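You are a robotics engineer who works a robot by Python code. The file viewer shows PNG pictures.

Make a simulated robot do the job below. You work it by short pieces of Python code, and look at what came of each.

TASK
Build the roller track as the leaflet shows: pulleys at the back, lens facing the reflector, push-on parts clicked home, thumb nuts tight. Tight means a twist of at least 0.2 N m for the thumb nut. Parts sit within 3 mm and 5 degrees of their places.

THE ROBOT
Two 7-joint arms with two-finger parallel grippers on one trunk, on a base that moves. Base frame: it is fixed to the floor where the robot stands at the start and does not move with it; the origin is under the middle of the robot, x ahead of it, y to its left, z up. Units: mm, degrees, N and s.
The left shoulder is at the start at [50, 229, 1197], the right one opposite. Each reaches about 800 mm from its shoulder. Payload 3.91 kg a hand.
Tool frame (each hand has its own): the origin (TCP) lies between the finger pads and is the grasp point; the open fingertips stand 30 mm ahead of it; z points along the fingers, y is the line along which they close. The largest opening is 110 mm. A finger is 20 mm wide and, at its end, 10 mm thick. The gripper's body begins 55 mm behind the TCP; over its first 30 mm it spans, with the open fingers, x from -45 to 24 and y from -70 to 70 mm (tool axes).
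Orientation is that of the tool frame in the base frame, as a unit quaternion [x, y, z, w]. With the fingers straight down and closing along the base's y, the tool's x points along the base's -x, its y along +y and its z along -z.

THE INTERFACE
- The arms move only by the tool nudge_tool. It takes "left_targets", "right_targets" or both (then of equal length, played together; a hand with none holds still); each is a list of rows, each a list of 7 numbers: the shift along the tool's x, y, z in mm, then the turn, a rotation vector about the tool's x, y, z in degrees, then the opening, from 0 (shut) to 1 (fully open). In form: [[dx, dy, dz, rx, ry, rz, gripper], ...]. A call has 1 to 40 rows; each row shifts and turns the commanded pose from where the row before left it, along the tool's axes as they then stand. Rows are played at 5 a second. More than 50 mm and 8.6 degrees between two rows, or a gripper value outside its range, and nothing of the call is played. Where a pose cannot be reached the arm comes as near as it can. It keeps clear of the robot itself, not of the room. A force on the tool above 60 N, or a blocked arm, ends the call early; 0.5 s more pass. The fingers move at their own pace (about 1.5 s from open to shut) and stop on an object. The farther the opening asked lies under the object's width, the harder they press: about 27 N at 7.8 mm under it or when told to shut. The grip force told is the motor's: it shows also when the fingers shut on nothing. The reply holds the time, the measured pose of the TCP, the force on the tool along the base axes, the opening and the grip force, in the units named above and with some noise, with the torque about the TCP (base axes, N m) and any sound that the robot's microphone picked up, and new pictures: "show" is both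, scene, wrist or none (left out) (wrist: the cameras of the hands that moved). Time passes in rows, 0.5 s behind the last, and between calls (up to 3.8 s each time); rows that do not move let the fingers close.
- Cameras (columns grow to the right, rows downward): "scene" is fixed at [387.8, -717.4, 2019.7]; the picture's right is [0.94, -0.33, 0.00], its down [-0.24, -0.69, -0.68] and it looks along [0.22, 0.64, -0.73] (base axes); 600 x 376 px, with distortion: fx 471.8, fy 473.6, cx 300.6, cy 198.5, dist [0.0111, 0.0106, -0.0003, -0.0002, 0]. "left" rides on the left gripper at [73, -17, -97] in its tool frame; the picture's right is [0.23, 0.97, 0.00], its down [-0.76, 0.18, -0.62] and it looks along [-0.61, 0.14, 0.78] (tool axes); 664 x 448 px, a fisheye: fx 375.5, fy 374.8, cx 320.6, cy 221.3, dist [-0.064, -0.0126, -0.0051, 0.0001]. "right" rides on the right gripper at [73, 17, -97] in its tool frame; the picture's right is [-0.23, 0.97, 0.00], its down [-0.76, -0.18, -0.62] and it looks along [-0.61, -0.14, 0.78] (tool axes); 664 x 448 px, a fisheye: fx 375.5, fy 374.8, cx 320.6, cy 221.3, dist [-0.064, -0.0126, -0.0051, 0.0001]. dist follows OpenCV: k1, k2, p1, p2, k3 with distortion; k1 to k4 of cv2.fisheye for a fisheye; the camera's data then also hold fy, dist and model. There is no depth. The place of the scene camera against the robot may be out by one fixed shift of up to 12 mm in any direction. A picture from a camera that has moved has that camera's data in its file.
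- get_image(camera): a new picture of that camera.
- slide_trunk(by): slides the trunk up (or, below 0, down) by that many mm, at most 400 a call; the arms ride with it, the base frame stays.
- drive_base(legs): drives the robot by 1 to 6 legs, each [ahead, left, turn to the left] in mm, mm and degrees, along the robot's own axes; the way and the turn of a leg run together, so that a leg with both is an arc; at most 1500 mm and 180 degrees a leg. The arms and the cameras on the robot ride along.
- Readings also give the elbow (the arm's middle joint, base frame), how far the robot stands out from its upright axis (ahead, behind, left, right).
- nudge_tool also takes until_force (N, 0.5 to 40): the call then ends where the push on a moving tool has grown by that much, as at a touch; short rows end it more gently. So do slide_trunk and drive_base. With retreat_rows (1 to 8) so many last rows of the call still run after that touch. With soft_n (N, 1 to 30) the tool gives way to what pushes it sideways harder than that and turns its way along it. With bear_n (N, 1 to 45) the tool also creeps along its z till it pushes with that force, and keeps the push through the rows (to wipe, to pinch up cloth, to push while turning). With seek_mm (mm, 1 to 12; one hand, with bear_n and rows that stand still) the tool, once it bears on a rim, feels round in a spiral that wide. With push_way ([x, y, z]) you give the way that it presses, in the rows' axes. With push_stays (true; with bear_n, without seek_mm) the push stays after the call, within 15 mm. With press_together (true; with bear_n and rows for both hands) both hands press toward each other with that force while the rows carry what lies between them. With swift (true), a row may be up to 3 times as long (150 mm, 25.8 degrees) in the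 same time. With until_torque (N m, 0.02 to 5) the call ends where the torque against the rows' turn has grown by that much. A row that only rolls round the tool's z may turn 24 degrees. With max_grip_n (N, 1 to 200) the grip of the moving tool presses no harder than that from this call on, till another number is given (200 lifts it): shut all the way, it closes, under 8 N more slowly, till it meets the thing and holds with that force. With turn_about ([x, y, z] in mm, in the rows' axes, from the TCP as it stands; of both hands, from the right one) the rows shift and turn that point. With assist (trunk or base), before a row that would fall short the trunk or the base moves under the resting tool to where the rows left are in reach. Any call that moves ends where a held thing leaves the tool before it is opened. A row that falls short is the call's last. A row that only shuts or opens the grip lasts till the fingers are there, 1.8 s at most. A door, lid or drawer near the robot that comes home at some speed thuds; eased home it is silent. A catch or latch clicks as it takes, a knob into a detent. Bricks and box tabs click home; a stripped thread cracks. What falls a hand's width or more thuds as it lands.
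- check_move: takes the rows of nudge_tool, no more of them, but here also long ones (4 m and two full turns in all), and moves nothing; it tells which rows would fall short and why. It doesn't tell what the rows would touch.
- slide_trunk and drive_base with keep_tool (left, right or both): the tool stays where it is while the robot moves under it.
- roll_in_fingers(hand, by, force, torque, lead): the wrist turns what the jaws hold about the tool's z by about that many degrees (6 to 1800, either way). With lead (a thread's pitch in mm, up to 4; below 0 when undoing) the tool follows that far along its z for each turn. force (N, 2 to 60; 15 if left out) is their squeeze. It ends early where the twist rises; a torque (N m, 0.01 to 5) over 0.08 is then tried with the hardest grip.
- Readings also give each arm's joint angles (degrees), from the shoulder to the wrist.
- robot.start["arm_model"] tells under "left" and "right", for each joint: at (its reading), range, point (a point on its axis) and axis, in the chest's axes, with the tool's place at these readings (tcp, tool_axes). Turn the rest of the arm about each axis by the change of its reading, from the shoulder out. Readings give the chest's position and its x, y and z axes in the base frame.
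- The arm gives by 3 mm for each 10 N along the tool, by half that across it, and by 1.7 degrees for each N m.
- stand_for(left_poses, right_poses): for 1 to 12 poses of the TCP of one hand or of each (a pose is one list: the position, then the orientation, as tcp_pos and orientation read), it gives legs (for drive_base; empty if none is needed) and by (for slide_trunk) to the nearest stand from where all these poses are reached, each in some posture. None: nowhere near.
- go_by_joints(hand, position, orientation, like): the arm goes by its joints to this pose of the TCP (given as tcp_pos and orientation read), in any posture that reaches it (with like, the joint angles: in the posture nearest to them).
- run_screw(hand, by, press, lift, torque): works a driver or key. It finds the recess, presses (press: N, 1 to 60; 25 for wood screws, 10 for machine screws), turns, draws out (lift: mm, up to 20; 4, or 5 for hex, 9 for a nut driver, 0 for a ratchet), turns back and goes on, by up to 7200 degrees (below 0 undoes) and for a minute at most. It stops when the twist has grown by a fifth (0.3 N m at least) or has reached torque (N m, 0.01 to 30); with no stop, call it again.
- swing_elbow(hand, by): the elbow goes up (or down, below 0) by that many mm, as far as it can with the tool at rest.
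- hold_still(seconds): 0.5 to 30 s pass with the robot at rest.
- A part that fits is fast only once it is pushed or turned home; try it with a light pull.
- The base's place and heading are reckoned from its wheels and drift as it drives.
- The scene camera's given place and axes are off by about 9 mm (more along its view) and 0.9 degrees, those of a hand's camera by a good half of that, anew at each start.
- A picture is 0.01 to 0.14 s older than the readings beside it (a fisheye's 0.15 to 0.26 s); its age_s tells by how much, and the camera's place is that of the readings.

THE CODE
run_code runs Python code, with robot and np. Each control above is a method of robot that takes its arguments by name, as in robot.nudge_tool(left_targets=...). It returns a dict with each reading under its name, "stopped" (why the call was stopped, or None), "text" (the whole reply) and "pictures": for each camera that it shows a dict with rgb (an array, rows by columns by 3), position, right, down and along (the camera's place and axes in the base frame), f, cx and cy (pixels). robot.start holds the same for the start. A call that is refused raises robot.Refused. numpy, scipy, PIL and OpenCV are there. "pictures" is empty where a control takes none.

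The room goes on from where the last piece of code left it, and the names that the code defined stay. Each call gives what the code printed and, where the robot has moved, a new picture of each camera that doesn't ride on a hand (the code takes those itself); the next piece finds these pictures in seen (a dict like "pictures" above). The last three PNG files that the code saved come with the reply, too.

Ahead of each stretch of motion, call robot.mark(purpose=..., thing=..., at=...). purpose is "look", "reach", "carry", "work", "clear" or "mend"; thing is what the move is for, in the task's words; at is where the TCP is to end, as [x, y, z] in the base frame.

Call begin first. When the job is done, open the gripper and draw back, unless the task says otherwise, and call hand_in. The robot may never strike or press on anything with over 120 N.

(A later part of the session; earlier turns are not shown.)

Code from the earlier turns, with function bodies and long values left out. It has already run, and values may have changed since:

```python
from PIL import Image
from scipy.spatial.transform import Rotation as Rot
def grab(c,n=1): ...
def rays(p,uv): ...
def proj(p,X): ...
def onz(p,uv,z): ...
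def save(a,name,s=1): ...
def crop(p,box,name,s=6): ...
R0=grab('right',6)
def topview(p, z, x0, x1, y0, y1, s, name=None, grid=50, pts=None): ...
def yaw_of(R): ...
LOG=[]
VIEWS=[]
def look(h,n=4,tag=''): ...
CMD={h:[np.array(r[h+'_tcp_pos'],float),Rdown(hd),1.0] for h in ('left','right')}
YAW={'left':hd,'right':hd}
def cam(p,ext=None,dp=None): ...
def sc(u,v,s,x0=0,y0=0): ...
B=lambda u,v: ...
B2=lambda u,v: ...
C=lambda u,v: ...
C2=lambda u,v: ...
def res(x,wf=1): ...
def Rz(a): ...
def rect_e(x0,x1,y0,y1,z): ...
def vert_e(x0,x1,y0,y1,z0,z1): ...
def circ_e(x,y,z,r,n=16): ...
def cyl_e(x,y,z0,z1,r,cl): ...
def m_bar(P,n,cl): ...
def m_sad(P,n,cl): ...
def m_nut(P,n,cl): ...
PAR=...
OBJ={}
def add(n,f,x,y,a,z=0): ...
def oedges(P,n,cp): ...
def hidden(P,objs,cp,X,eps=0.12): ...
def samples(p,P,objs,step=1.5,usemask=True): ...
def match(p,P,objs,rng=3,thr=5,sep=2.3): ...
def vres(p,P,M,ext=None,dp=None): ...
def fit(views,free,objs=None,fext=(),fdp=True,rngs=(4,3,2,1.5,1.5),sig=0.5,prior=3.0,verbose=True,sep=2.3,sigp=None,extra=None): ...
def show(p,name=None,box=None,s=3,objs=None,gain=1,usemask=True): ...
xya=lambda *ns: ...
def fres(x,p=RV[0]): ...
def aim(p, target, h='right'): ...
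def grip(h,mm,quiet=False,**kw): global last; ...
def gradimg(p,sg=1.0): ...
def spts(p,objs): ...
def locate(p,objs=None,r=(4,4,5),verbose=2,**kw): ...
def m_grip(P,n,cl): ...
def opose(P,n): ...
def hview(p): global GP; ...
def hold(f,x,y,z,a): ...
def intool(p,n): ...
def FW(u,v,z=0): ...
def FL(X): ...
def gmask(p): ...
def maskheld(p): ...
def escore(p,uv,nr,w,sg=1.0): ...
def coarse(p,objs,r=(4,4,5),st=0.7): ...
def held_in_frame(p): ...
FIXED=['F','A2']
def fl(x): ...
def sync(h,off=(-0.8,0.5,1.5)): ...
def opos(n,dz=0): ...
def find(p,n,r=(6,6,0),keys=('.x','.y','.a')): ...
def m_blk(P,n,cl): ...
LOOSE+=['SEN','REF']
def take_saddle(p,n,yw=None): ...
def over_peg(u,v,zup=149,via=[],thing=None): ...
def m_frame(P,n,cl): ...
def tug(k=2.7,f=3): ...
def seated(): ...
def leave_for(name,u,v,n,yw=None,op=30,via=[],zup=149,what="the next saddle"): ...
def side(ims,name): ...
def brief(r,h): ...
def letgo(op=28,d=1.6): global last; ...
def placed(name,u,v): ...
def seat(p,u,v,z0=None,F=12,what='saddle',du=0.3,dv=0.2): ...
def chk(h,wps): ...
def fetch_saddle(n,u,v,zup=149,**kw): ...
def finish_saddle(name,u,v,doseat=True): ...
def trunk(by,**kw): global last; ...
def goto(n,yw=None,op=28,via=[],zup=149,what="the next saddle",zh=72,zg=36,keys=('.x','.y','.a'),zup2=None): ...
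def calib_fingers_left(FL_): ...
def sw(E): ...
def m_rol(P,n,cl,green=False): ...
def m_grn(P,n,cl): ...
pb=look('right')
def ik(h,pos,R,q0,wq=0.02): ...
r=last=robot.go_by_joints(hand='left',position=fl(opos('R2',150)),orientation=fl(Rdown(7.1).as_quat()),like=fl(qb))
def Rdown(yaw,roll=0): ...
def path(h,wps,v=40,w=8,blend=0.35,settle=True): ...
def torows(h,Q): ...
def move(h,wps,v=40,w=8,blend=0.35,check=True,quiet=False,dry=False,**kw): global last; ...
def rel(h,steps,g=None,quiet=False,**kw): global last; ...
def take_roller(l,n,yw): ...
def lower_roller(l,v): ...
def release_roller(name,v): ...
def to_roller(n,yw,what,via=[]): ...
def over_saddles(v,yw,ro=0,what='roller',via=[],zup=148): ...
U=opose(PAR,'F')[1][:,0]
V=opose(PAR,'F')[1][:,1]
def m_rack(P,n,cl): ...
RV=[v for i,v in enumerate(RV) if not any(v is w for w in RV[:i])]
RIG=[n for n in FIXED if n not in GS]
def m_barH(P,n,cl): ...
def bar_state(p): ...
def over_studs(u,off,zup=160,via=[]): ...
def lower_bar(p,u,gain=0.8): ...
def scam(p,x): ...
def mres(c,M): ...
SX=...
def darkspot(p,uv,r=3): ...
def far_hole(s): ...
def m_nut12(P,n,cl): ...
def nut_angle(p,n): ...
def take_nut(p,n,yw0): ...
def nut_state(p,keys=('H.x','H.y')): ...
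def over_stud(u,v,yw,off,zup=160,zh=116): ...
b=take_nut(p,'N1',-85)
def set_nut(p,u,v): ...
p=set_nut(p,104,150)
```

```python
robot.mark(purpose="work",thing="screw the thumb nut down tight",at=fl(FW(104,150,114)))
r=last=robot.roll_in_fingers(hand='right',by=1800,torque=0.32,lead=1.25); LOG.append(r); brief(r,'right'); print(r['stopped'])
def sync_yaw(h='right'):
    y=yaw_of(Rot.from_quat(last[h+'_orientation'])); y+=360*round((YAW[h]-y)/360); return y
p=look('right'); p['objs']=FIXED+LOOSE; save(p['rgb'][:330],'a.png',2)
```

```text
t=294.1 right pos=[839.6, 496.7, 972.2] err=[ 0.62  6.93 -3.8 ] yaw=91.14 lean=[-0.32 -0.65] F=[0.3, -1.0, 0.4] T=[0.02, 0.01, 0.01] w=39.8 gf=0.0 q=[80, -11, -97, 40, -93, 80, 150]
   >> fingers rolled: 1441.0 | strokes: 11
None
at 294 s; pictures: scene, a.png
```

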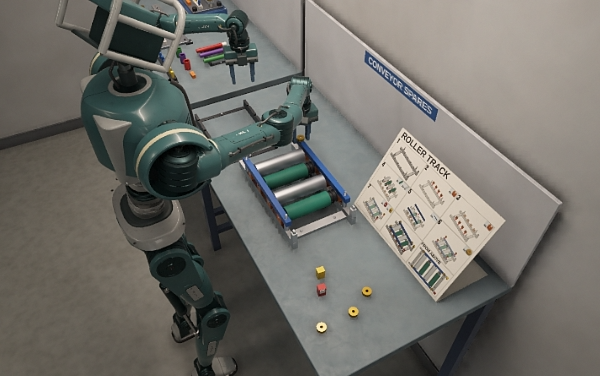

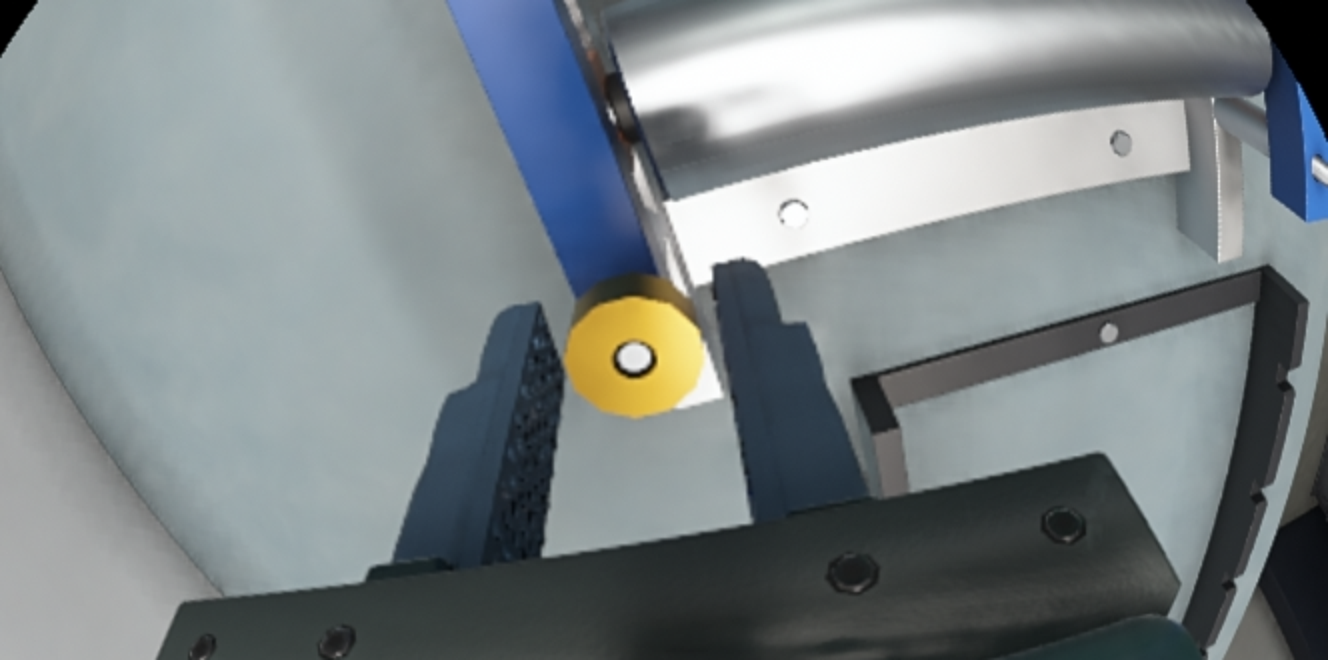

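```python
print({k:v for k,v in r.items() if not k.startswith(('left','right_','chest','text','pictures'))})
def resync(off=(1,3.5,1.2)):
    y=yaw_of(Rot.from_quat(last['right_orientation'])); j7=last['right_joint angles'][6]; el=np.array(last['right_elbow']); t=np.array(last['right_tcp_pos']); h=np.degrees(np.arctan2(*(t-el)[1::-1]))
    y+=360*round((h-180-j7-y)/360); YAW['right']=y; CMD['right']=[t-off,Rdown(y),last['right_grip_width']/110]
def nut_height(name,u,v):
    p=look('right'); add(name,m_nut12,*FW(u,v)[:2],0,81.3); p['objs']=[n for n in FIXED if n!=name]+LOOSE+[name]; locate(p,RIG,r=(3,3,3),verbose=0,sigp=[1,1,1,.2,.2,.3])
    best=[]
    for a in np.arange(-15,15,3.):
        PAR[name+'.a']=a; M=match(p,PAR,[name],3); best.append((np.mean(np.abs(vres(p,PAR,M))),a))
    PAR[name+'.a']=min(best)[1]; fit([p],xya(name)+[name+'.z'],objs=[name],fdp=False,rngs=(4,3,2,1.5),verbose=0); print(name,FL(opos(name)),'angle',round(PAR[name+'.a'],1),'in tool',intool(p,name)); return p
resync(); print(YAW)
p=nut_height('T1',104,150); show(p,'a.png',(220,60,440,260),4)
```

```text
{'stopped': None, 'time': 294.1, 'trunk travel left (down, up)': [-497.0, 6.0], 'robot x, y, heading': [314.7, 345.0, 9.1], 'stands out': [602.0, 295.0, 559.0, 295.0], 'fingers rolled': 1441.0, 'strokes': 11}
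{'left': np.float64(262.0), 'right': np.float64(-268.8636064246999)}
T1 [103.88 150.31  82.94] angle 2.9 in tool [-0.89 -0.4  32.31]
at 294 s; pictures: a.png
```

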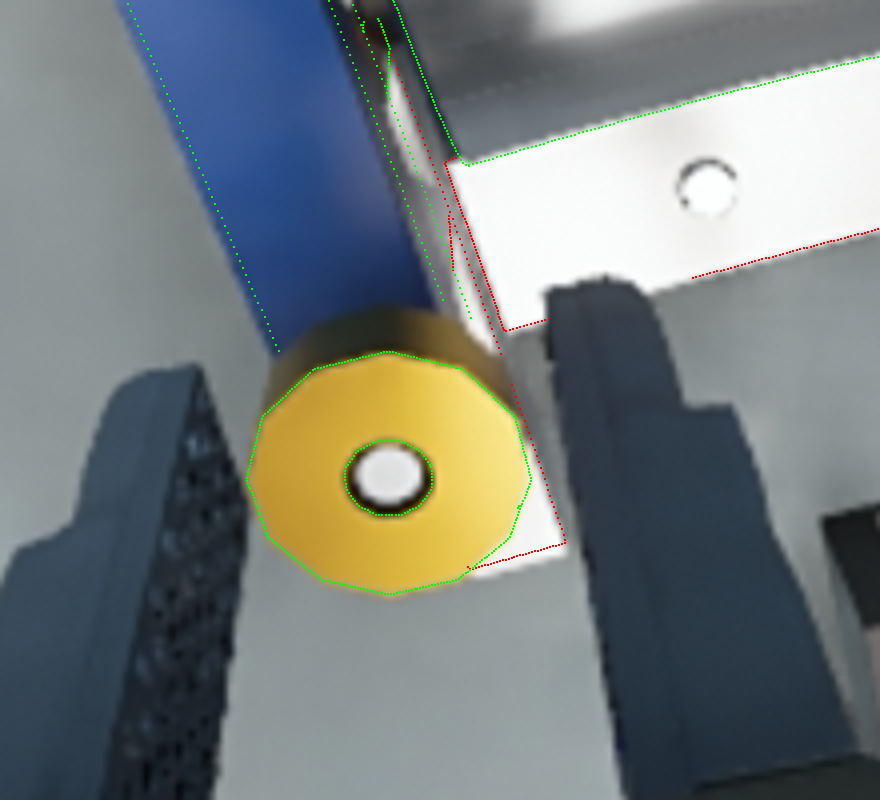

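```python
def roll(by=1800,torque=0.32):
    global last
    r=last=robot.roll_in_fingers(hand='right',by=by,torque=torque,lead=1.25); LOG.append(r); resync(); brief(r,'right'); print('stopped:',r['stopped']); return r
r=roll(1080)
p=nut_height('T1',104,150); show(p,'a.png',(220,60,440,260),3)
```

```text
t=335.2 right pos=[839.1, 496.6, 972.3] err=[1.  3.5 1.2] yaw=2.86 lean=[-0.46 -0.13] F=[0.4, 0.7, 0.2] T=[0.04, 0.01, -0.03] w=39.8 gf=0.1 q=[80, -11, -98, 40, -91, 79, -122]  STOP the twist at the wrist rose to the torque asked for
   >> fingers rolled: 500.0 | strokes: 8 | stopped: the twist at the wrist rose to the torque asked for
stopped: the twist at the wrist rose to the torque asked for
T1 [104.53 150.09  81.71] angle 11.6 in tool [-1.34 -0.49 32.39]
at 335 s; pictures: scene, a.png
```

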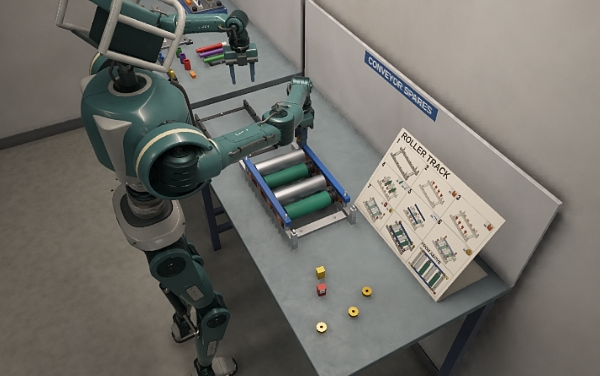

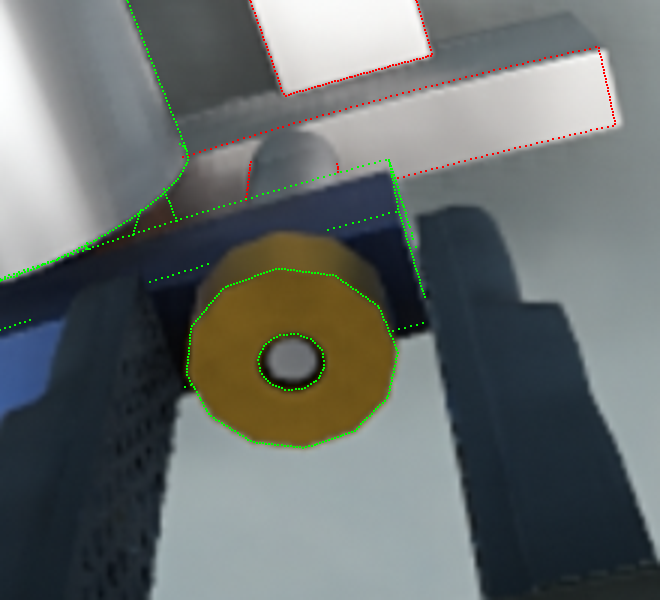

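```python
FIXED.append('T1')
fit([p],['BB.x'],objs=['BB'],fdp=False,rngs=(5,3,2)); print(FL(opos('BB')))
def fetch_nut(n,u,v,yw=-83,ywp=-83,off=(1.8,3.5,1.0),what="the next thumb nut"):
    robot.mark(purpose="clear",thing="draw back from the tight nut",at=fl(CMD['right'][0]+[0,0,40]))
    p=goto(n,yw=yw,op=39.8,what=what,zh=54,zg=33,keys=('.x','.y'),zup=158); nut_angle(p,n); assert np.linalg.norm(intool(p,n)[:2])<5
    b=take_nut(p,n,yw)
    p=over_stud(u,v,ywp,np.array(off)); a=show(p,None,s=1.8); a.save('a.png'); RV.append(p)
    p=set_nut(p,u,v); side([a,show(hview(p),None,(260,120,380,240),4,objs=['H'],gain=1.3)],'a.png'); return p
p=fetch_nut('N2',104,-150)
```

```text
fit [(570, 0.65)]
  BB.x=860.08(0.09)
[104.53  -0.07  61.3 ]
t=339.7 right pos=[812.8, -110.2, 912.9] err=[3.3  1.8  2.62] yaw=-82.62 lean=[-0.39 -0.27] F=[-0.7, 0.3, -0.6] T=[0.03, 0.01, 0.0] w=39.8 gf=0.1 q=[75, 73, -104, 76, -87, 62, -85]
fit [(150, 0.23)]
  N2.x=810.56(1.00) N2.y=-107.94(1.01)
  dp [-0.   -0.   -1.02  0.    0.    0.01]
[ 3.33 -1.46 55.56] [3.35 1.19 2.06]
fit [(152, 0.1)]
  N2.x=810.44(1.00) N2.y=-108.79(1.01) N2.a=-4.71(0.83)
  dp [ 0.    0.    0.65 -0.01  0.   -0.  ]
t=341.0 right pos=[810.8, -108.2, 889.8] err=[3.41 1.8  2.95] yaw=-94.46 lean=[-0.41 -0.23] F=[-0.9, 0.6, 0.0] T=[0.01, -0.01, 0.0] w=39.8 gf=0.0 q=[72, 71, -104, 74, -87, 59, -74]
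t=341.8 right pos=[810.7, -108.3, 889.8] err=[3.31 1.7  2.95] yaw=-94.46 lean=[-0.41 -0.23] F=[0.2, 1.0, 0.1] T=[-0.03, 0.0, -0.02] w=25.5 gf=26.9 q=[72, 71, -104, 74, -87, 59, -74]
fit [(139, 0.15)]
  H.x=0.80(0.19) H.y=-0.49(0.06) H.z=32.56(0.32) H.a=90.23(1.06)
t=345.0 right pos=[878.6, 194.0, 1005.3] err=[1.74 2.03 0.95] yaw=-82.78 lean=[-0.48 -0.19] F=[-0.6, -0.1, -0.8] T=[0.0, -0.03, 0.02] w=25.5 gf=26.9 q=[86, 40, -99, 81, -91, 79, -47]
fit [(138, 0.25)]
  H.x=0.90(0.03) H.y=-0.49(0.03)
fit [(501, 0.18)]
  
  dp [-0.8  -0.82 -1.1  -0.02 -0.12 -0.03]
[ 102.71 -151.86  114.69] offset [ 0.97  1.56 -0.31]
fit [(138, 0.23)]
  H.x=0.88(0.03) H.y=-0.48(0.03)
fit [(445, 0.2)]
  
  dp [-0.91  0.   -0.01  0.   -0.04 -0.  ]
[ 106.53 -149.34  100.66] offset [3.37 2.53 1.35]
t=347.9 right pos=[878.0, 195.5, 985.9] err=[ 1.78  2.2  12.95] yaw=-82.78 lean=[-0.39 -0.27] F=[-1.2, 0.2, -0.1] T=[0.0, -0.02, -0.01] w=25.5 gf=27.0 q=[84, 39, -99, 79, -92, 77, -47]  STOP stopped in row 7 (right hand): the force on the tool changed by as much as 
fit [(135, 0.21)]
  H.x=0.45(0.16) H.y=-0.56(0.05) H.z=33.31(0.27)
fit [(432, 0.24)]
  
  dp [ 0.61 -0.04 -0.11  0.01 -0.12 -0.  ]
[ 104.17 -150.68   94.74] offset [2.92 2.03 0.48]
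at 348 s; pictures: scene, a.png
```

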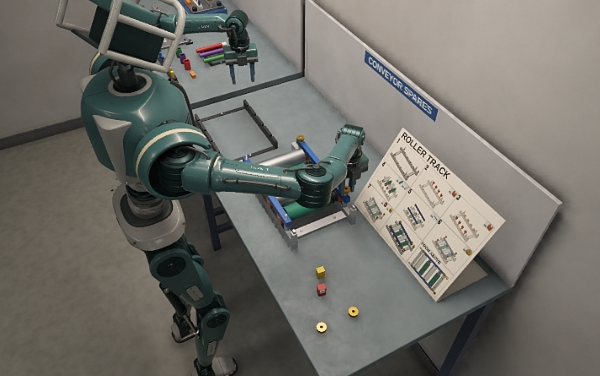

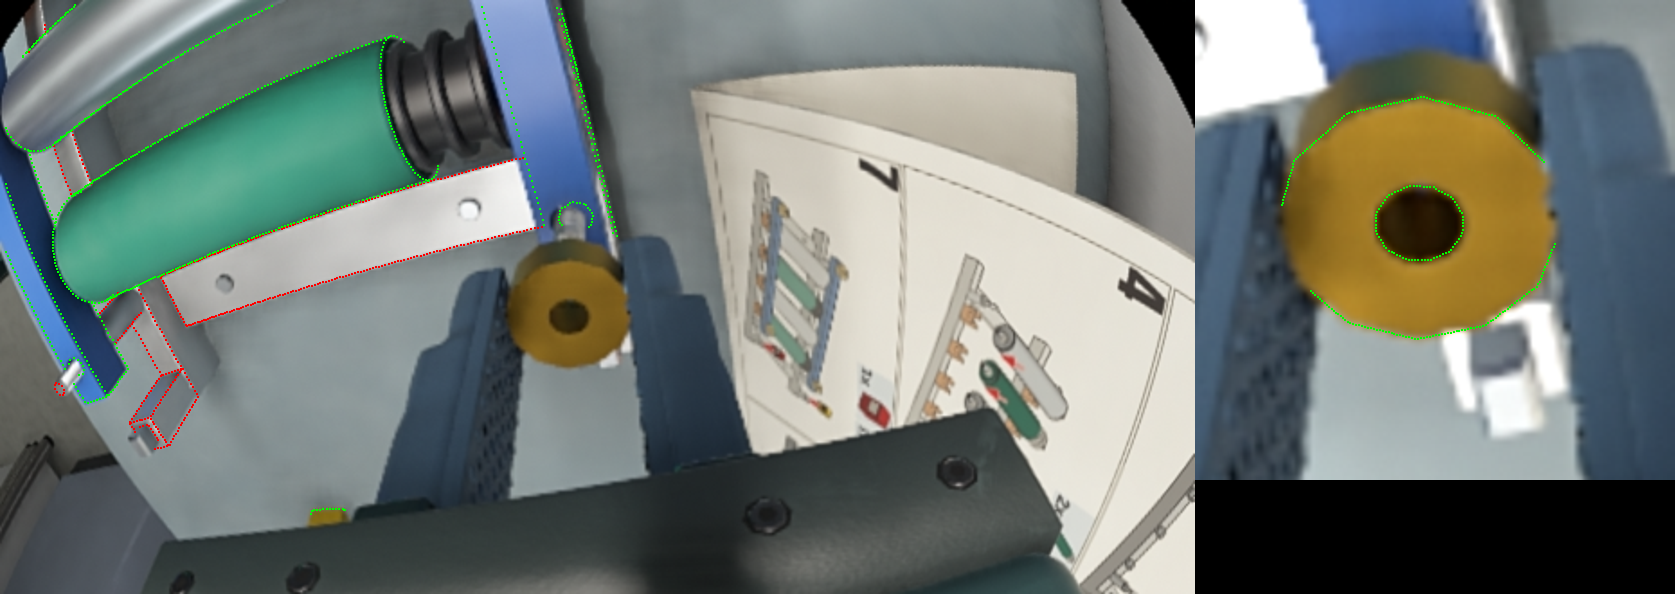

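```python
CMD['right'][1]=Rot.from_rotvec(np.radians([-0.22,0.42,0]))*CMD['right'][1]
zs=last['right_tcp_pos'][2]; c0=CMD['right'][0][2]
r=rel('right',[0.5*V-0.2*U]+[(0,0,-1.5)]*8,until_force=4); CMD['right'][0][2]=c0-(zs-r['right_tcp_pos'][2])
p=look('right'); nut_state(p,('H.x','H.y','H.z')); show(hview(p),'a.png',(260,120,380,240),4,objs=['H'],gain=1.3)
_resync=resync
def resync(off=(1.5,3,1.2)):
    _resync(off); CMD['right'][1]=Rot.from_quat(last['right_orientation'])
```

```text
t=349.7 right pos=[877.9, 194.8, 977.3] err=[1.95 1.03 4.95] yaw=-82.78 lean=[0. 0.] F=[0.3, 0.0, -1.0] T=[0.02, -0.01, 0.0] w=25.5 gf=27.1 q=[83, 40, -100, 80, -93, 75, -47]  STOP stopped in row 7 (right hand): the force on the tool changed by as much as 
fit [(138, 0.15)]
  H.x=0.63(0.15) H.y=-0.54(0.05) H.z=33.28(0.25)
fit [(427, 0.22)]
  
  dp [ 0.04  0.26 -0.35 -0.01 -0.06  0.04]
[ 103.73 -150.07   87.29] offset [2.42 1.79 1.6 ]
at 350 s; pictures: scene, a.png
```

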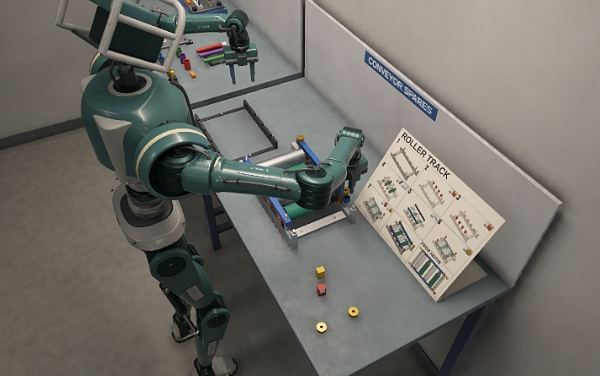

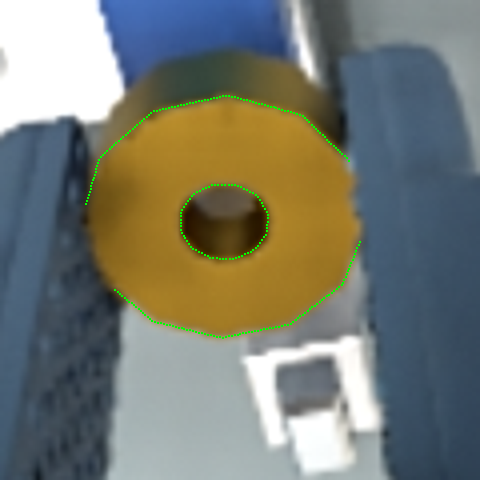

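```python
c=cam(RV[-1]); A0=onz(c,[sc(690,90,1.8)],PAR['zt']+3)[0]; d=rays(c,sc(1190,258,1.8))[0]; B0=c['position']+d*((A0-c['position'])@V)/(d@V); a0,b0=FL(A0),FL(B0); sl=(b0[0]-a0[0])/(b0[2]-a0[2])
gap=a0[0]+sl*(114+70-a0[2])-104-115; print(a0,b0,sl,'gap',gap); assert gap>20
robot.mark(purpose="work",thing="screw the thumb nut down tight",at=fl(FW(104,-150,114)))
def tighten(name,u,v):
    for k in range(2):
        r=roll(1800 if k==0 else 1080); p=nut_height(name,u,v)
        if r['stopped'] or 'heard' in r: break
        assert PAR[name+'.z']<85.5
    FIXED.append(name); return p
p=tighten('T2',104,-150); show(p,'a.png',(200,40,460,280),3)
```

```text
[ 150.13 -138.71    3.  ] [ 247.1  -138.67  163.34] 0.6047855936228402 gap 40.59187268589801
t=407.6 right pos=[877.1, 197.2, 973.5] err=[1.5 3.  1.2] yaw=76.19 lean=[ 0.93 -0.44] F=[0.2, -0.4, 0.4] T=[0.0, 0.01, 0.01] w=39.7 gf=0.1 q=[60, 36, -62, 80, -116, 94, 150]
   >> fingers rolled: 1640.0 | strokes: 10
stopped: None
T2 [ 103.82 -150.06   81.97] angle -13.8 in tool [-0.16 -0.52 34.73]
t=433.9 right pos=[877.6, 196.9, 974.1] err=[1.5 3.  1.2] yaw=-92.92 lean=[ 0.47 -0.5 ] F=[-0.3, -0.4, -0.2] T=[0.0, 0.0, 0.01] w=40.5 gf=0.0 q=[70, 39, -78, 80, -106, 86, -38]  STOP the twist at the wrist rose to the torque asked for
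   >> fingers rolled: 286.0 | strokes: 5 | stopped: the twist at the wrist rose to the torque asked for
stopped: the twist at the wrist rose to the torque asked for
T2 [ 103.75 -150.34   82.06] angle -2.5 in tool [-0.78 -0.61 34.6 ]
at 434 s; pictures: scene, a.png
```

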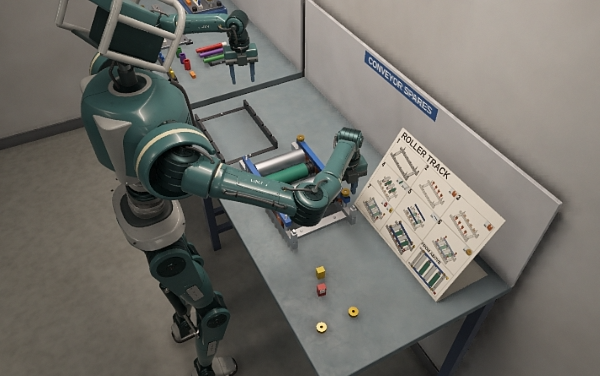

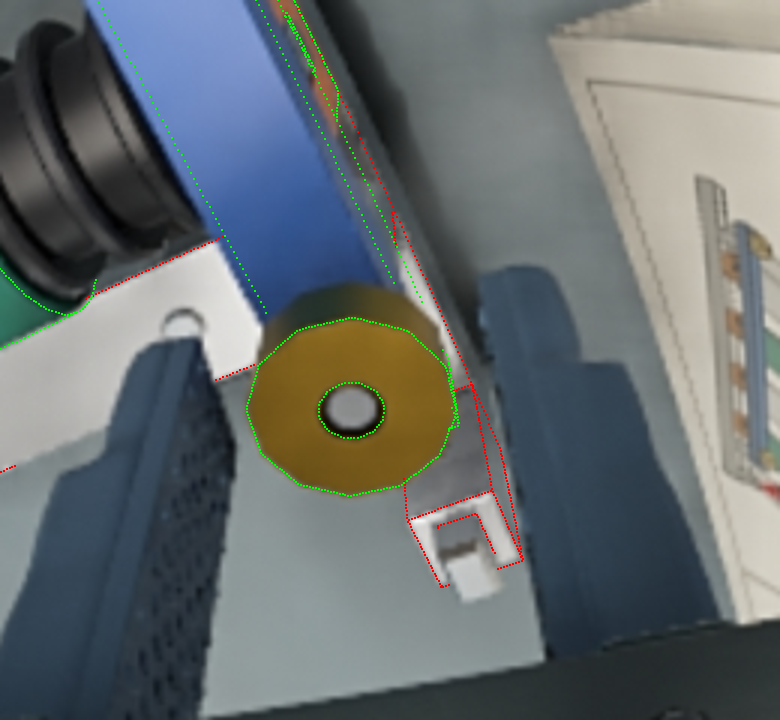

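```python
print(last['right_elbow'])
def set_nut(p,u,v):
    e,_=held_in_frame(p); d=(FW(u,v,e[2])-FW(*e))*0.7; assert np.linalg.norm(d)<5; a=e[2]-98.5
    rel('right',[d*.6+[0,0,-a*.4],d*.4+[0,0,-a*.4],(0,0,-a*.17),(0,0,-a*.03),(0,0,0)],quiet=True)
    p=look('right'); nut_state(p); e,_=held_in_frame(p); d=(FW(u,v,e[2])-FW(*e))*0.7; zs=last['right_tcp_pos'][2]; c0=CMD['right'][0][2]
    r=rel('right',[d+[0,0,-0.7]]+[(0,0,-1.5)]*11,until_force=4); CMD['right'][0][2]=c0-(zs-r['right_tcp_pos'][2])
    p=look('right'); nut_state(p,('H.x','H.y','H.z')); return p
OFF=np.array([1.8,2.5,1.5])
p=fetch_nut('N3',-104,150,off=(1.8,3,1))
```

```text
[664.5, -15.9, 1191.8]
t=437.4 right pos=[747.9, -152.9, 911.3] err=[2.18 3.08 2.02] yaw=-82.94 lean=[ 0.17 -0.15] F=[0.0, 0.3, 0.1] T=[-0.06, 0.01, 0.03] w=40.5 gf=0.0 q=[51, 85, -81, 85, -91, 60, -88]
fit [(150, 0.24)]
  N3.x=747.00(1.00) N3.y=-153.04(1.02)
  dp [-0.   -0.   -1.82  0.01  0.    0.  ]
[ 0.66 -1.26 52.7 ] [2.4  2.6  0.21]
fit [(153, 0.12)]
  N3.x=746.91(1.00) N3.y=-153.77(1.02) N3.a=7.34(0.97)
  dp [ 0.    0.   -0.41 -0.    0.01 -0.  ]
t=438.5 right pos=[748.2, -153.1, 891.0] err=[3.39 3.24 2.03] yaw=-82.78 lean=[ 0.1  -0.24] F=[0.3, 0.3, -0.3] T=[-0.02, 0.0, 0.01] w=40.5 gf=0.1 q=[49, 83, -82, 82, -91, 57, -89]
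t=439.3 right pos=[748.0, -153.5, 891.1] err=[3.19 2.84 2.13] yaw=-83.03 lean=[ 0.26 -0.23] F=[0.4, -0.4, 1.2] T=[0.03, 0.04, -0.02] w=25.6 gf=26.9 q=[49, 83, -81, 82, -91, 57, -89]
fit [(139, 0.13)]
  H.x=0.67(0.21) H.y=-0.47(0.06) H.z=32.41(0.33) H.a=90.39(1.04)
t=444.0 right pos=[635.4, 469.5, 1004.3] err=[2.04 4.89 0.11] yaw=-82.87 lean=[ 0.17 -0.15] F=[0.8, -0.6, -0.9] T=[0.03, 0.03, 0.03] w=25.6 gf=27.2 q=[68, 3, -85, 100, -111, 98, 7]
fit [(101, 0.3)]
  H.x=0.68(0.04) H.y=-0.46(0.06)
fit [(559, 0.19)]
  
  dp [ 0.8  -0.48  0.76  0.03 -0.09  0.09]
[-103.7   150.95  116.21] offset [1.8  4.05 1.21]
fit [(134, 0.22)]
  H.x=0.68(0.04) H.y=-0.44(0.05)
fit [(575, 0.11)]
  
  dp [-0.72 -0.11 -0.72 -0.    0.01 -0.05]
[-105.08  148.96   96.4 ] offset [ 0.8   2.62 -0.89]
t=447.6 right pos=[635.0, 467.8, 976.3] err=[1.1  3.06 7.02] yaw=-82.87 lean=[ 0.26 -0.23] F=[0.2, 0.0, 1.0] T=[0.01, 0.01, 0.01] w=25.6 gf=27.8 q=[66, 4, -87, 99, -114, 95, 6]  STOP stopped in row 10 (right hand): the force on the tool changed by as much as
fit [(117, 0.18)]
  H.x=0.08(0.18) H.y=-0.62(0.07) H.z=33.71(0.32)
fit [(581, 0.1)]
  
  dp [-0.44  0.11  0.16  0.02 -0.01 -0.02]
[-104.57  149.43   86.22] offset [0.69 2.94 0.24]
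at 448 s; pictures: scene, a.png
```

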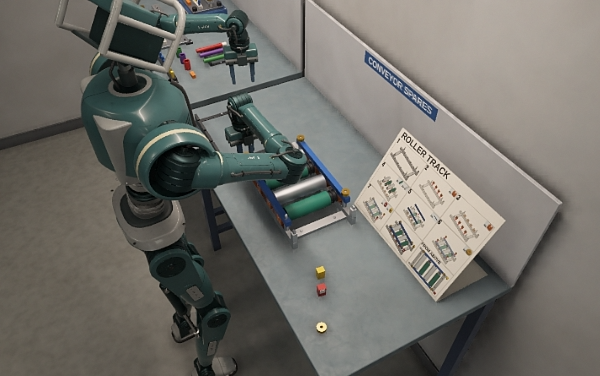

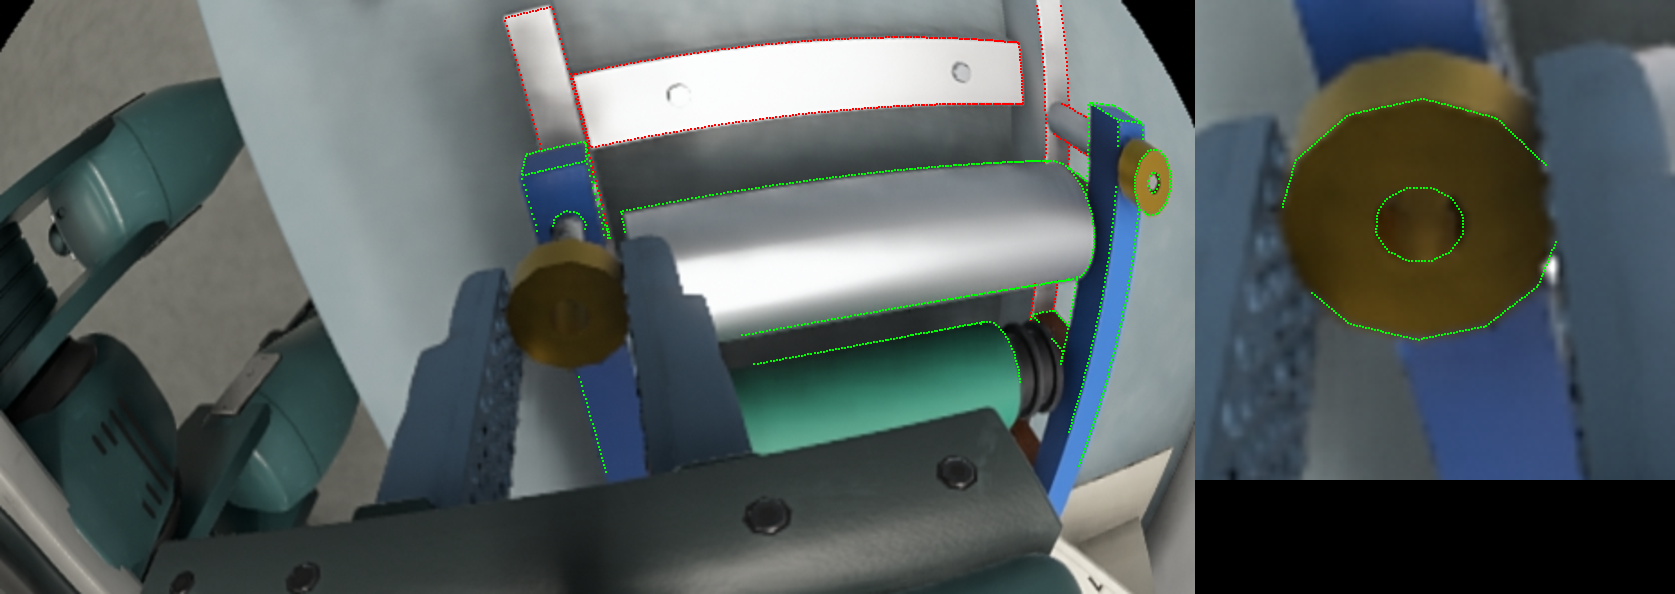

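```python
robot.mark(purpose="work",thing="screw the thumb nut down tight",at=fl(FW(-104,150,114)))
p=tighten('T3',-104,150); show(p,'a.png',(200,40,460,280),3); print(last['right_elbow'],YAW)
```

```text
t=513.2 right pos=[635.0, 468.9, 973.2] err=[1.5 3.  1.2] yaw=-71.52 lean=[ 0.05 -0.32] F=[0.3, 0.7, 0.5] T=[0.03, -0.01, 0.02] w=40.4 gf=0.2 q=[78, 2, -100, 98, -103, 82, -2]  STOP the twist at the wrist rose to the torque asked for
   >> fingers rolled: 1471.0 | strokes: 12 | stopped: the twist at the wrist rose to the torque asked for
stopped: the twist at the wrist rose to the torque asked for
T3 [-104.03  148.48   80.81] angle 18.1 in tool [-1.21 -0.63 32.81]
[699.6, 182.2, 1212.9] {'left': np.float64(262.0), 'right': np.float64(-71.51507315586655)}
at 513 s; pictures: scene, a.png
```

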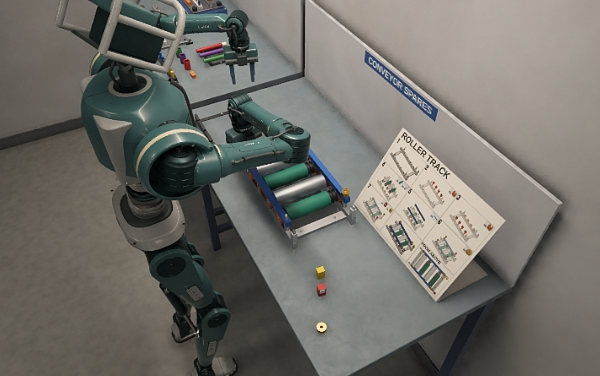

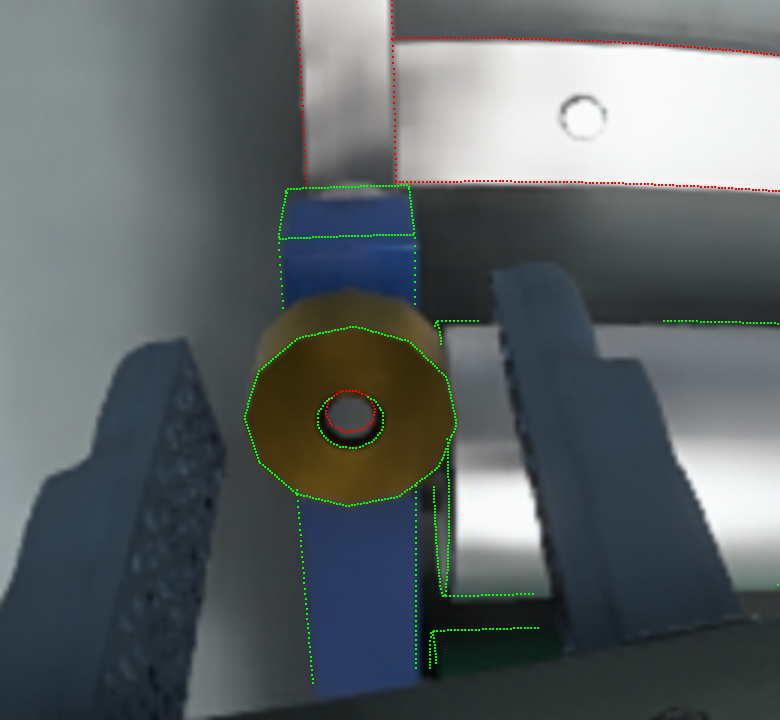

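```python
def m_tip(P,n,cl): return circ_e(0,0,P['nh']-P['tipd'],P['tipr'],12),[]
def tip_depth(p,name):
    cam(p); fit([p],xya(name)+[name+'.z'],objs=[name],fdp=False,rngs=(2,1.5),verbose=0)
    q=dict(p); q['objs']=['TIP']; add('TIP',m_tip,PAR[name+'.x'],PAR[name+'.y'],0,PAR[name+'.z']); PAR.update(tipd=0.6,tipr=3.1)
    fit([q],['tipd'],objs=['TIP'],fdp=False,rngs=(1.5,1)); u,v=proj(cam(p),opos(name,PAR['nh']))[0]
    return show(q,None,(u-16,v-16,u+16,v+16),12,objs=['TIP'],gain=1.3)
def lastview(name): return [v for v in VIEWS if v.get('objs') and v['objs'][-1]==name]
side([tip_depth(v,n) for n,v in [('T1',lastview('T1')[-1]),('T2',lastview('T2')[-1]),('T3',p)]],'a.png')
l=look('left',6); crop(l,(195,240,285,320),'b.png',8)
```

```text
fit [(24, 0.12)]
  tipd=0.58(0.12)
fit [(24, 0.06)]
  tipd=0.63(0.11)
fit [(24, 0.1)]
  tipd=0.75(0.11)
at 513 s; pictures: a.png, b.png
```

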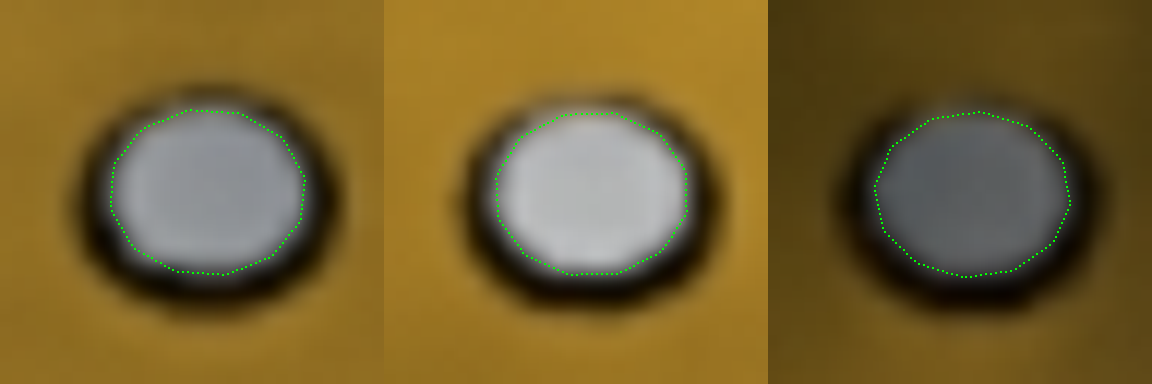

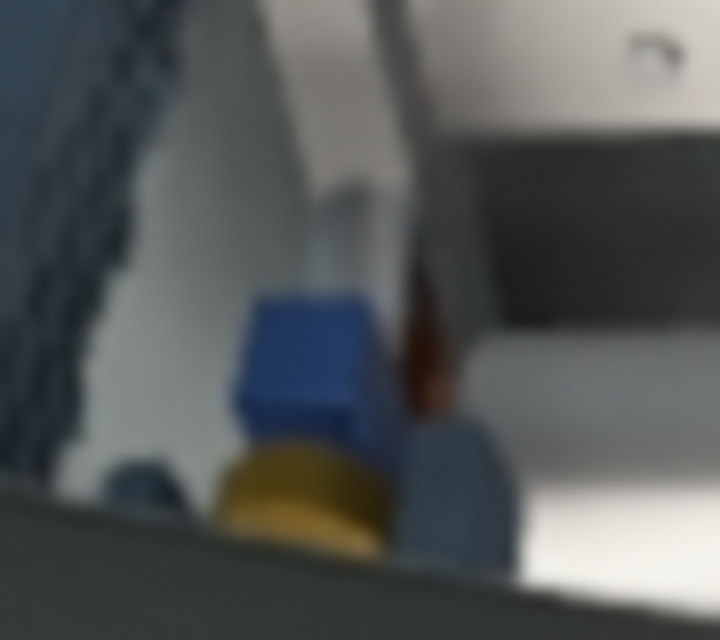

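```python
p=fetch_nut('N4',-104,-150,off=(1.8,3,1))
```

```text
t=518.1 right pos=[647.6, -163.1, 910.3] err=[0.35 4.67 1.02] yaw=-83.10 lean=[-0.15 -0.17] F=[-0.6, 0.3, 0.2] T=[-0.01, 0.01, -0.01] w=40.4 gf=0.1 q=[80, 102, -115, 101, -96, 55, -87]
fit [(150, 0.24)]
  N4.x=649.30(1.00) N4.y=-164.08(1.03)
  dp [-0.   -0.   -1.12  0.01  0.    0.  ]
[-0.75  1.58 52.61] [0.58 4.38 0.12]
fit [(153, 0.12)]
  N4.x=649.23(1.00) N4.y=-164.79(1.02) N4.a=-9.62(1.04)
  dp [0.   0.   0.26 0.   0.   0.  ]
t=519.4 right pos=[650.2, -165.0, 890.4] err=[1.27 4.08 1.31] yaw=-69.80 lean=[-0.23 -0.12] F=[-0.5, -0.3, 0.1] T=[0.0, 0.0, -0.02] w=40.4 gf=0.0 q=[77, 99, -117, 98, -95, 51, -100]
t=520.2 right pos=[650.1, -164.9, 890.3] err=[1.17 4.18 1.21] yaw=-69.80 lean=[-0.23 -0.12] F=[-1.0, 0.4, 0.8] T=[-0.01, 0.03, 0.03] w=25.4 gf=27.0 q=[77, 99, -117, 98, -95, 51, -100]
fit [(119, 0.11)]
  H.x=0.30(0.22) H.y=-0.51(0.06) H.z=32.33(0.35) H.a=89.71(1.15)
t=523.7 right pos=[671.4, 171.6, 1003.1] err=[ 0.98  4.32 -1.01] yaw=-83.03 lean=[0. 0.] F=[0.4, -0.1, -0.3] T=[0.02, 0.0, 0.04] w=25.4 gf=26.8 q=[85, 63, -103, 132, -104, 79, -17]
fit [(138, 0.22)]
  H.x=0.41(0.04) H.y=-0.49(0.04)
fit [(536, 0.14)]
  
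  dp [-0.9  -0.06 -1.24  0.06  0.03 -0.07]
[-105.06 -148.52  113.33] offset [ 0.62  4.21 -1.67]
fit [(138, 0.2)]
  H.x=0.42(0.04) H.y=-0.46(0.04)
fit [(571, 0.34)]
  
  dp [ 0.07  0.78 -0.96  0.04  0.05 -0.1 ]
[-104.47 -150.05  100.12] offset [ 0.51  3.69 -0.05]
t=527.4 right pos=[671.9, 170.2, 978.8] err=[0.3  3.78 6.72] yaw=-83.03 lean=[0. 0.] F=[-0.9, 0.3, 0.3] T=[0.04, 0.03, 0.04] w=25.4 gf=26.4 q=[81, 62, -104, 130, -108, 76, -18]  STOP stopped in row 11 (right hand): the force on the tool changed by as much as
fit [(135, 0.17)]
  H.x=0.44(0.20) H.y=-0.49(0.07) H.z=32.61(0.31)
fit [(429, 0.16)]
  
  dp [-0.45 -0.41 -1.54  0.03  0.08 -0.07]
[-104.24 -150.18   87.33] offset [ 0.48  3.48 -1.56]
at 527 s; pictures: scene, a.png
```

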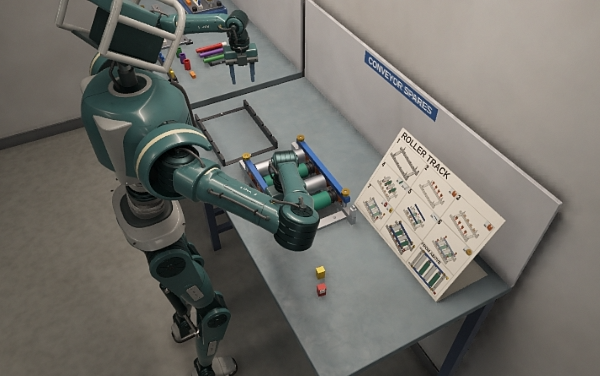

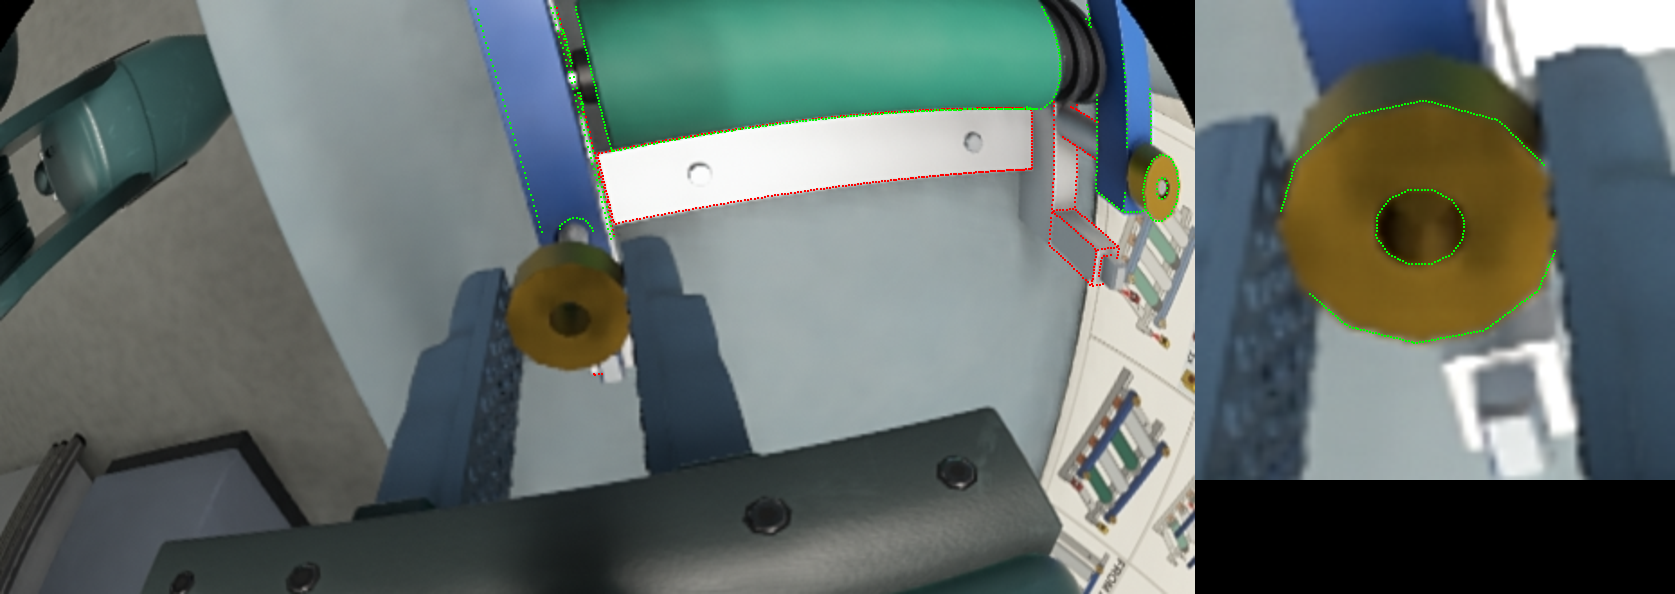

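```python
robot.mark(purpose="work",thing="screw the thumb nut down tight",at=fl(FW(-104,-150,114)))
p=tighten('T4',-104,-150); side([show(p,None,s=2),tip_depth(p,'T4')],'a.png'); print(last['right_elbow'],YAW)
```

```text
t=593.5 right pos=[671.4, 172.7, 972.0] err=[1.5 3.  1.2] yaw=10.55 lean=[-0.11 -0.01] F=[0.2, 0.6, 0.8] T=[0.0, -0.02, 0.0] w=39.8 gf=0.1 q=[51, 61, -72, 129, -114, 89, -116]  STOP the twist at the wrist rose to the torque asked for
   >> fingers rolled: 1457.0 | strokes: 12 | stopped: the twist at the wrist rose to the torque asked for
stopped: the twist at the wrist rose to the torque asked for
T4 [-103.81 -150.15   81.47] angle -9.3 in tool [-0.92 -0.39 32.62]
fit [(24, 0.12)]
  tipd=0.49(0.12)
[573.9, -111.3, 1177.3] {'left': np.float64(262.0), 'right': np.float64(10.554822656005458)}
at 594 s; pictures: scene, a.png
```

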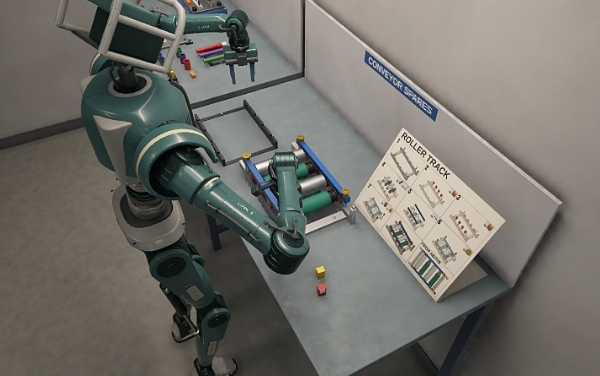

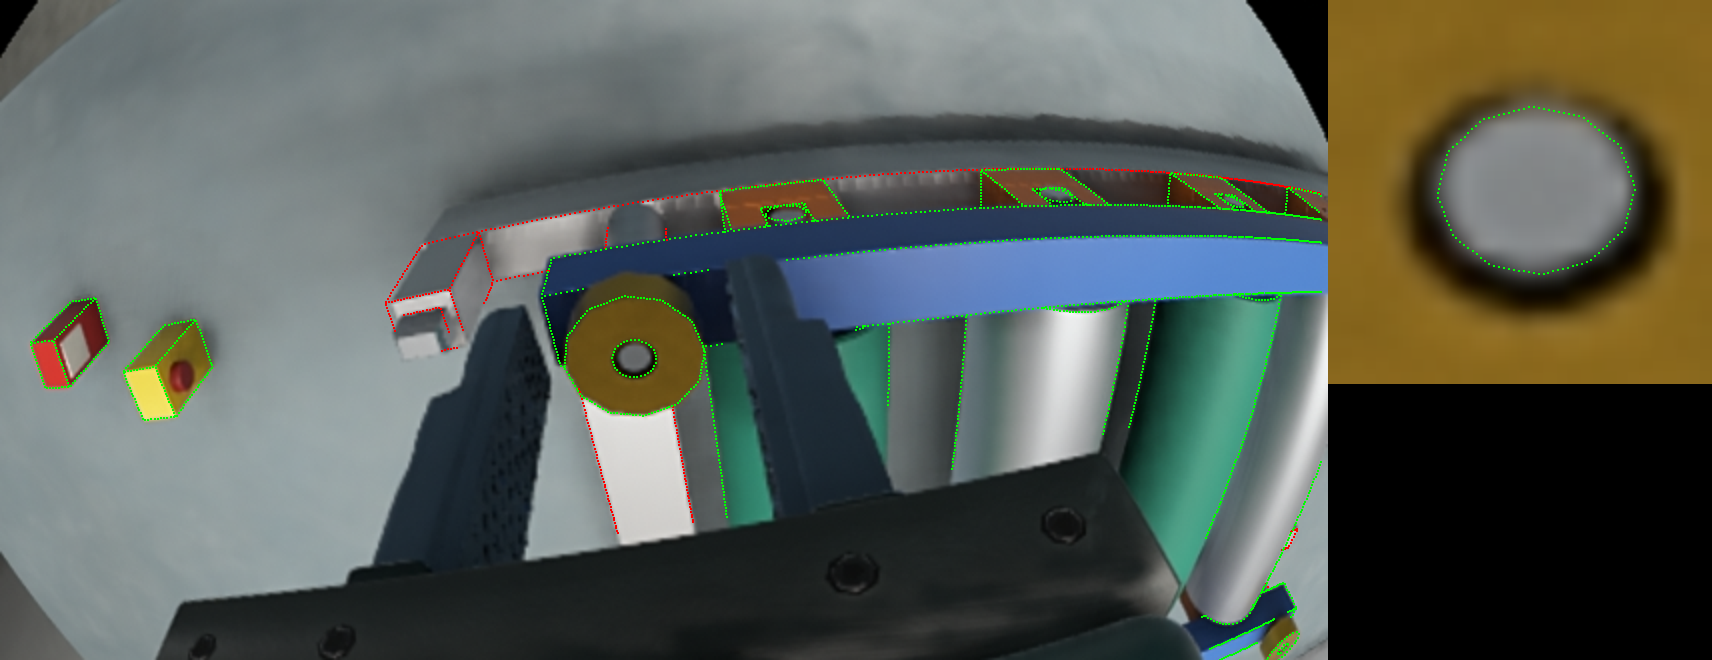

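```python
def zoomat(c,X,r,size=440,gain=1):
    u,v=np.round(proj(c,X)[0]).astype(int); return Image.fromarray(np.clip(c['rgb'][max(v-r,0):v+r,max(u-r,0):u+r]*gain,0,255).astype(np.uint8)).resize((size,size),Image.BICUBIC)
s=scam(grab('scene',20),SX); X=opos('REF',18)
ims=[zoomat(s,X,11),Image.fromarray(R0['rgb'][205:243,314:352].astype(np.uint8)).resize((440,440),Image.BICUBIC),zoomat(cam(pb),X,30),zoomat(cam(p),X,30)]
side(ims,'a.png')
v=[v for v in VIEWS if v['hand']=='right' and 17<v['w']<18][0]
side([Image.fromarray(v['rgb'][50:210,460:640].astype(np.uint8)).resize((900,800),Image.BICUBIC).rotate(75,expand=False),Image.fromarray(RV[6]['rgb'][90:270,540:664].astype(np.uint8)).resize((550,800),Image.BICUBIC).rotate(180)],'b.png')
```

```text
at 594 s; pictures: a.png, b.png
```

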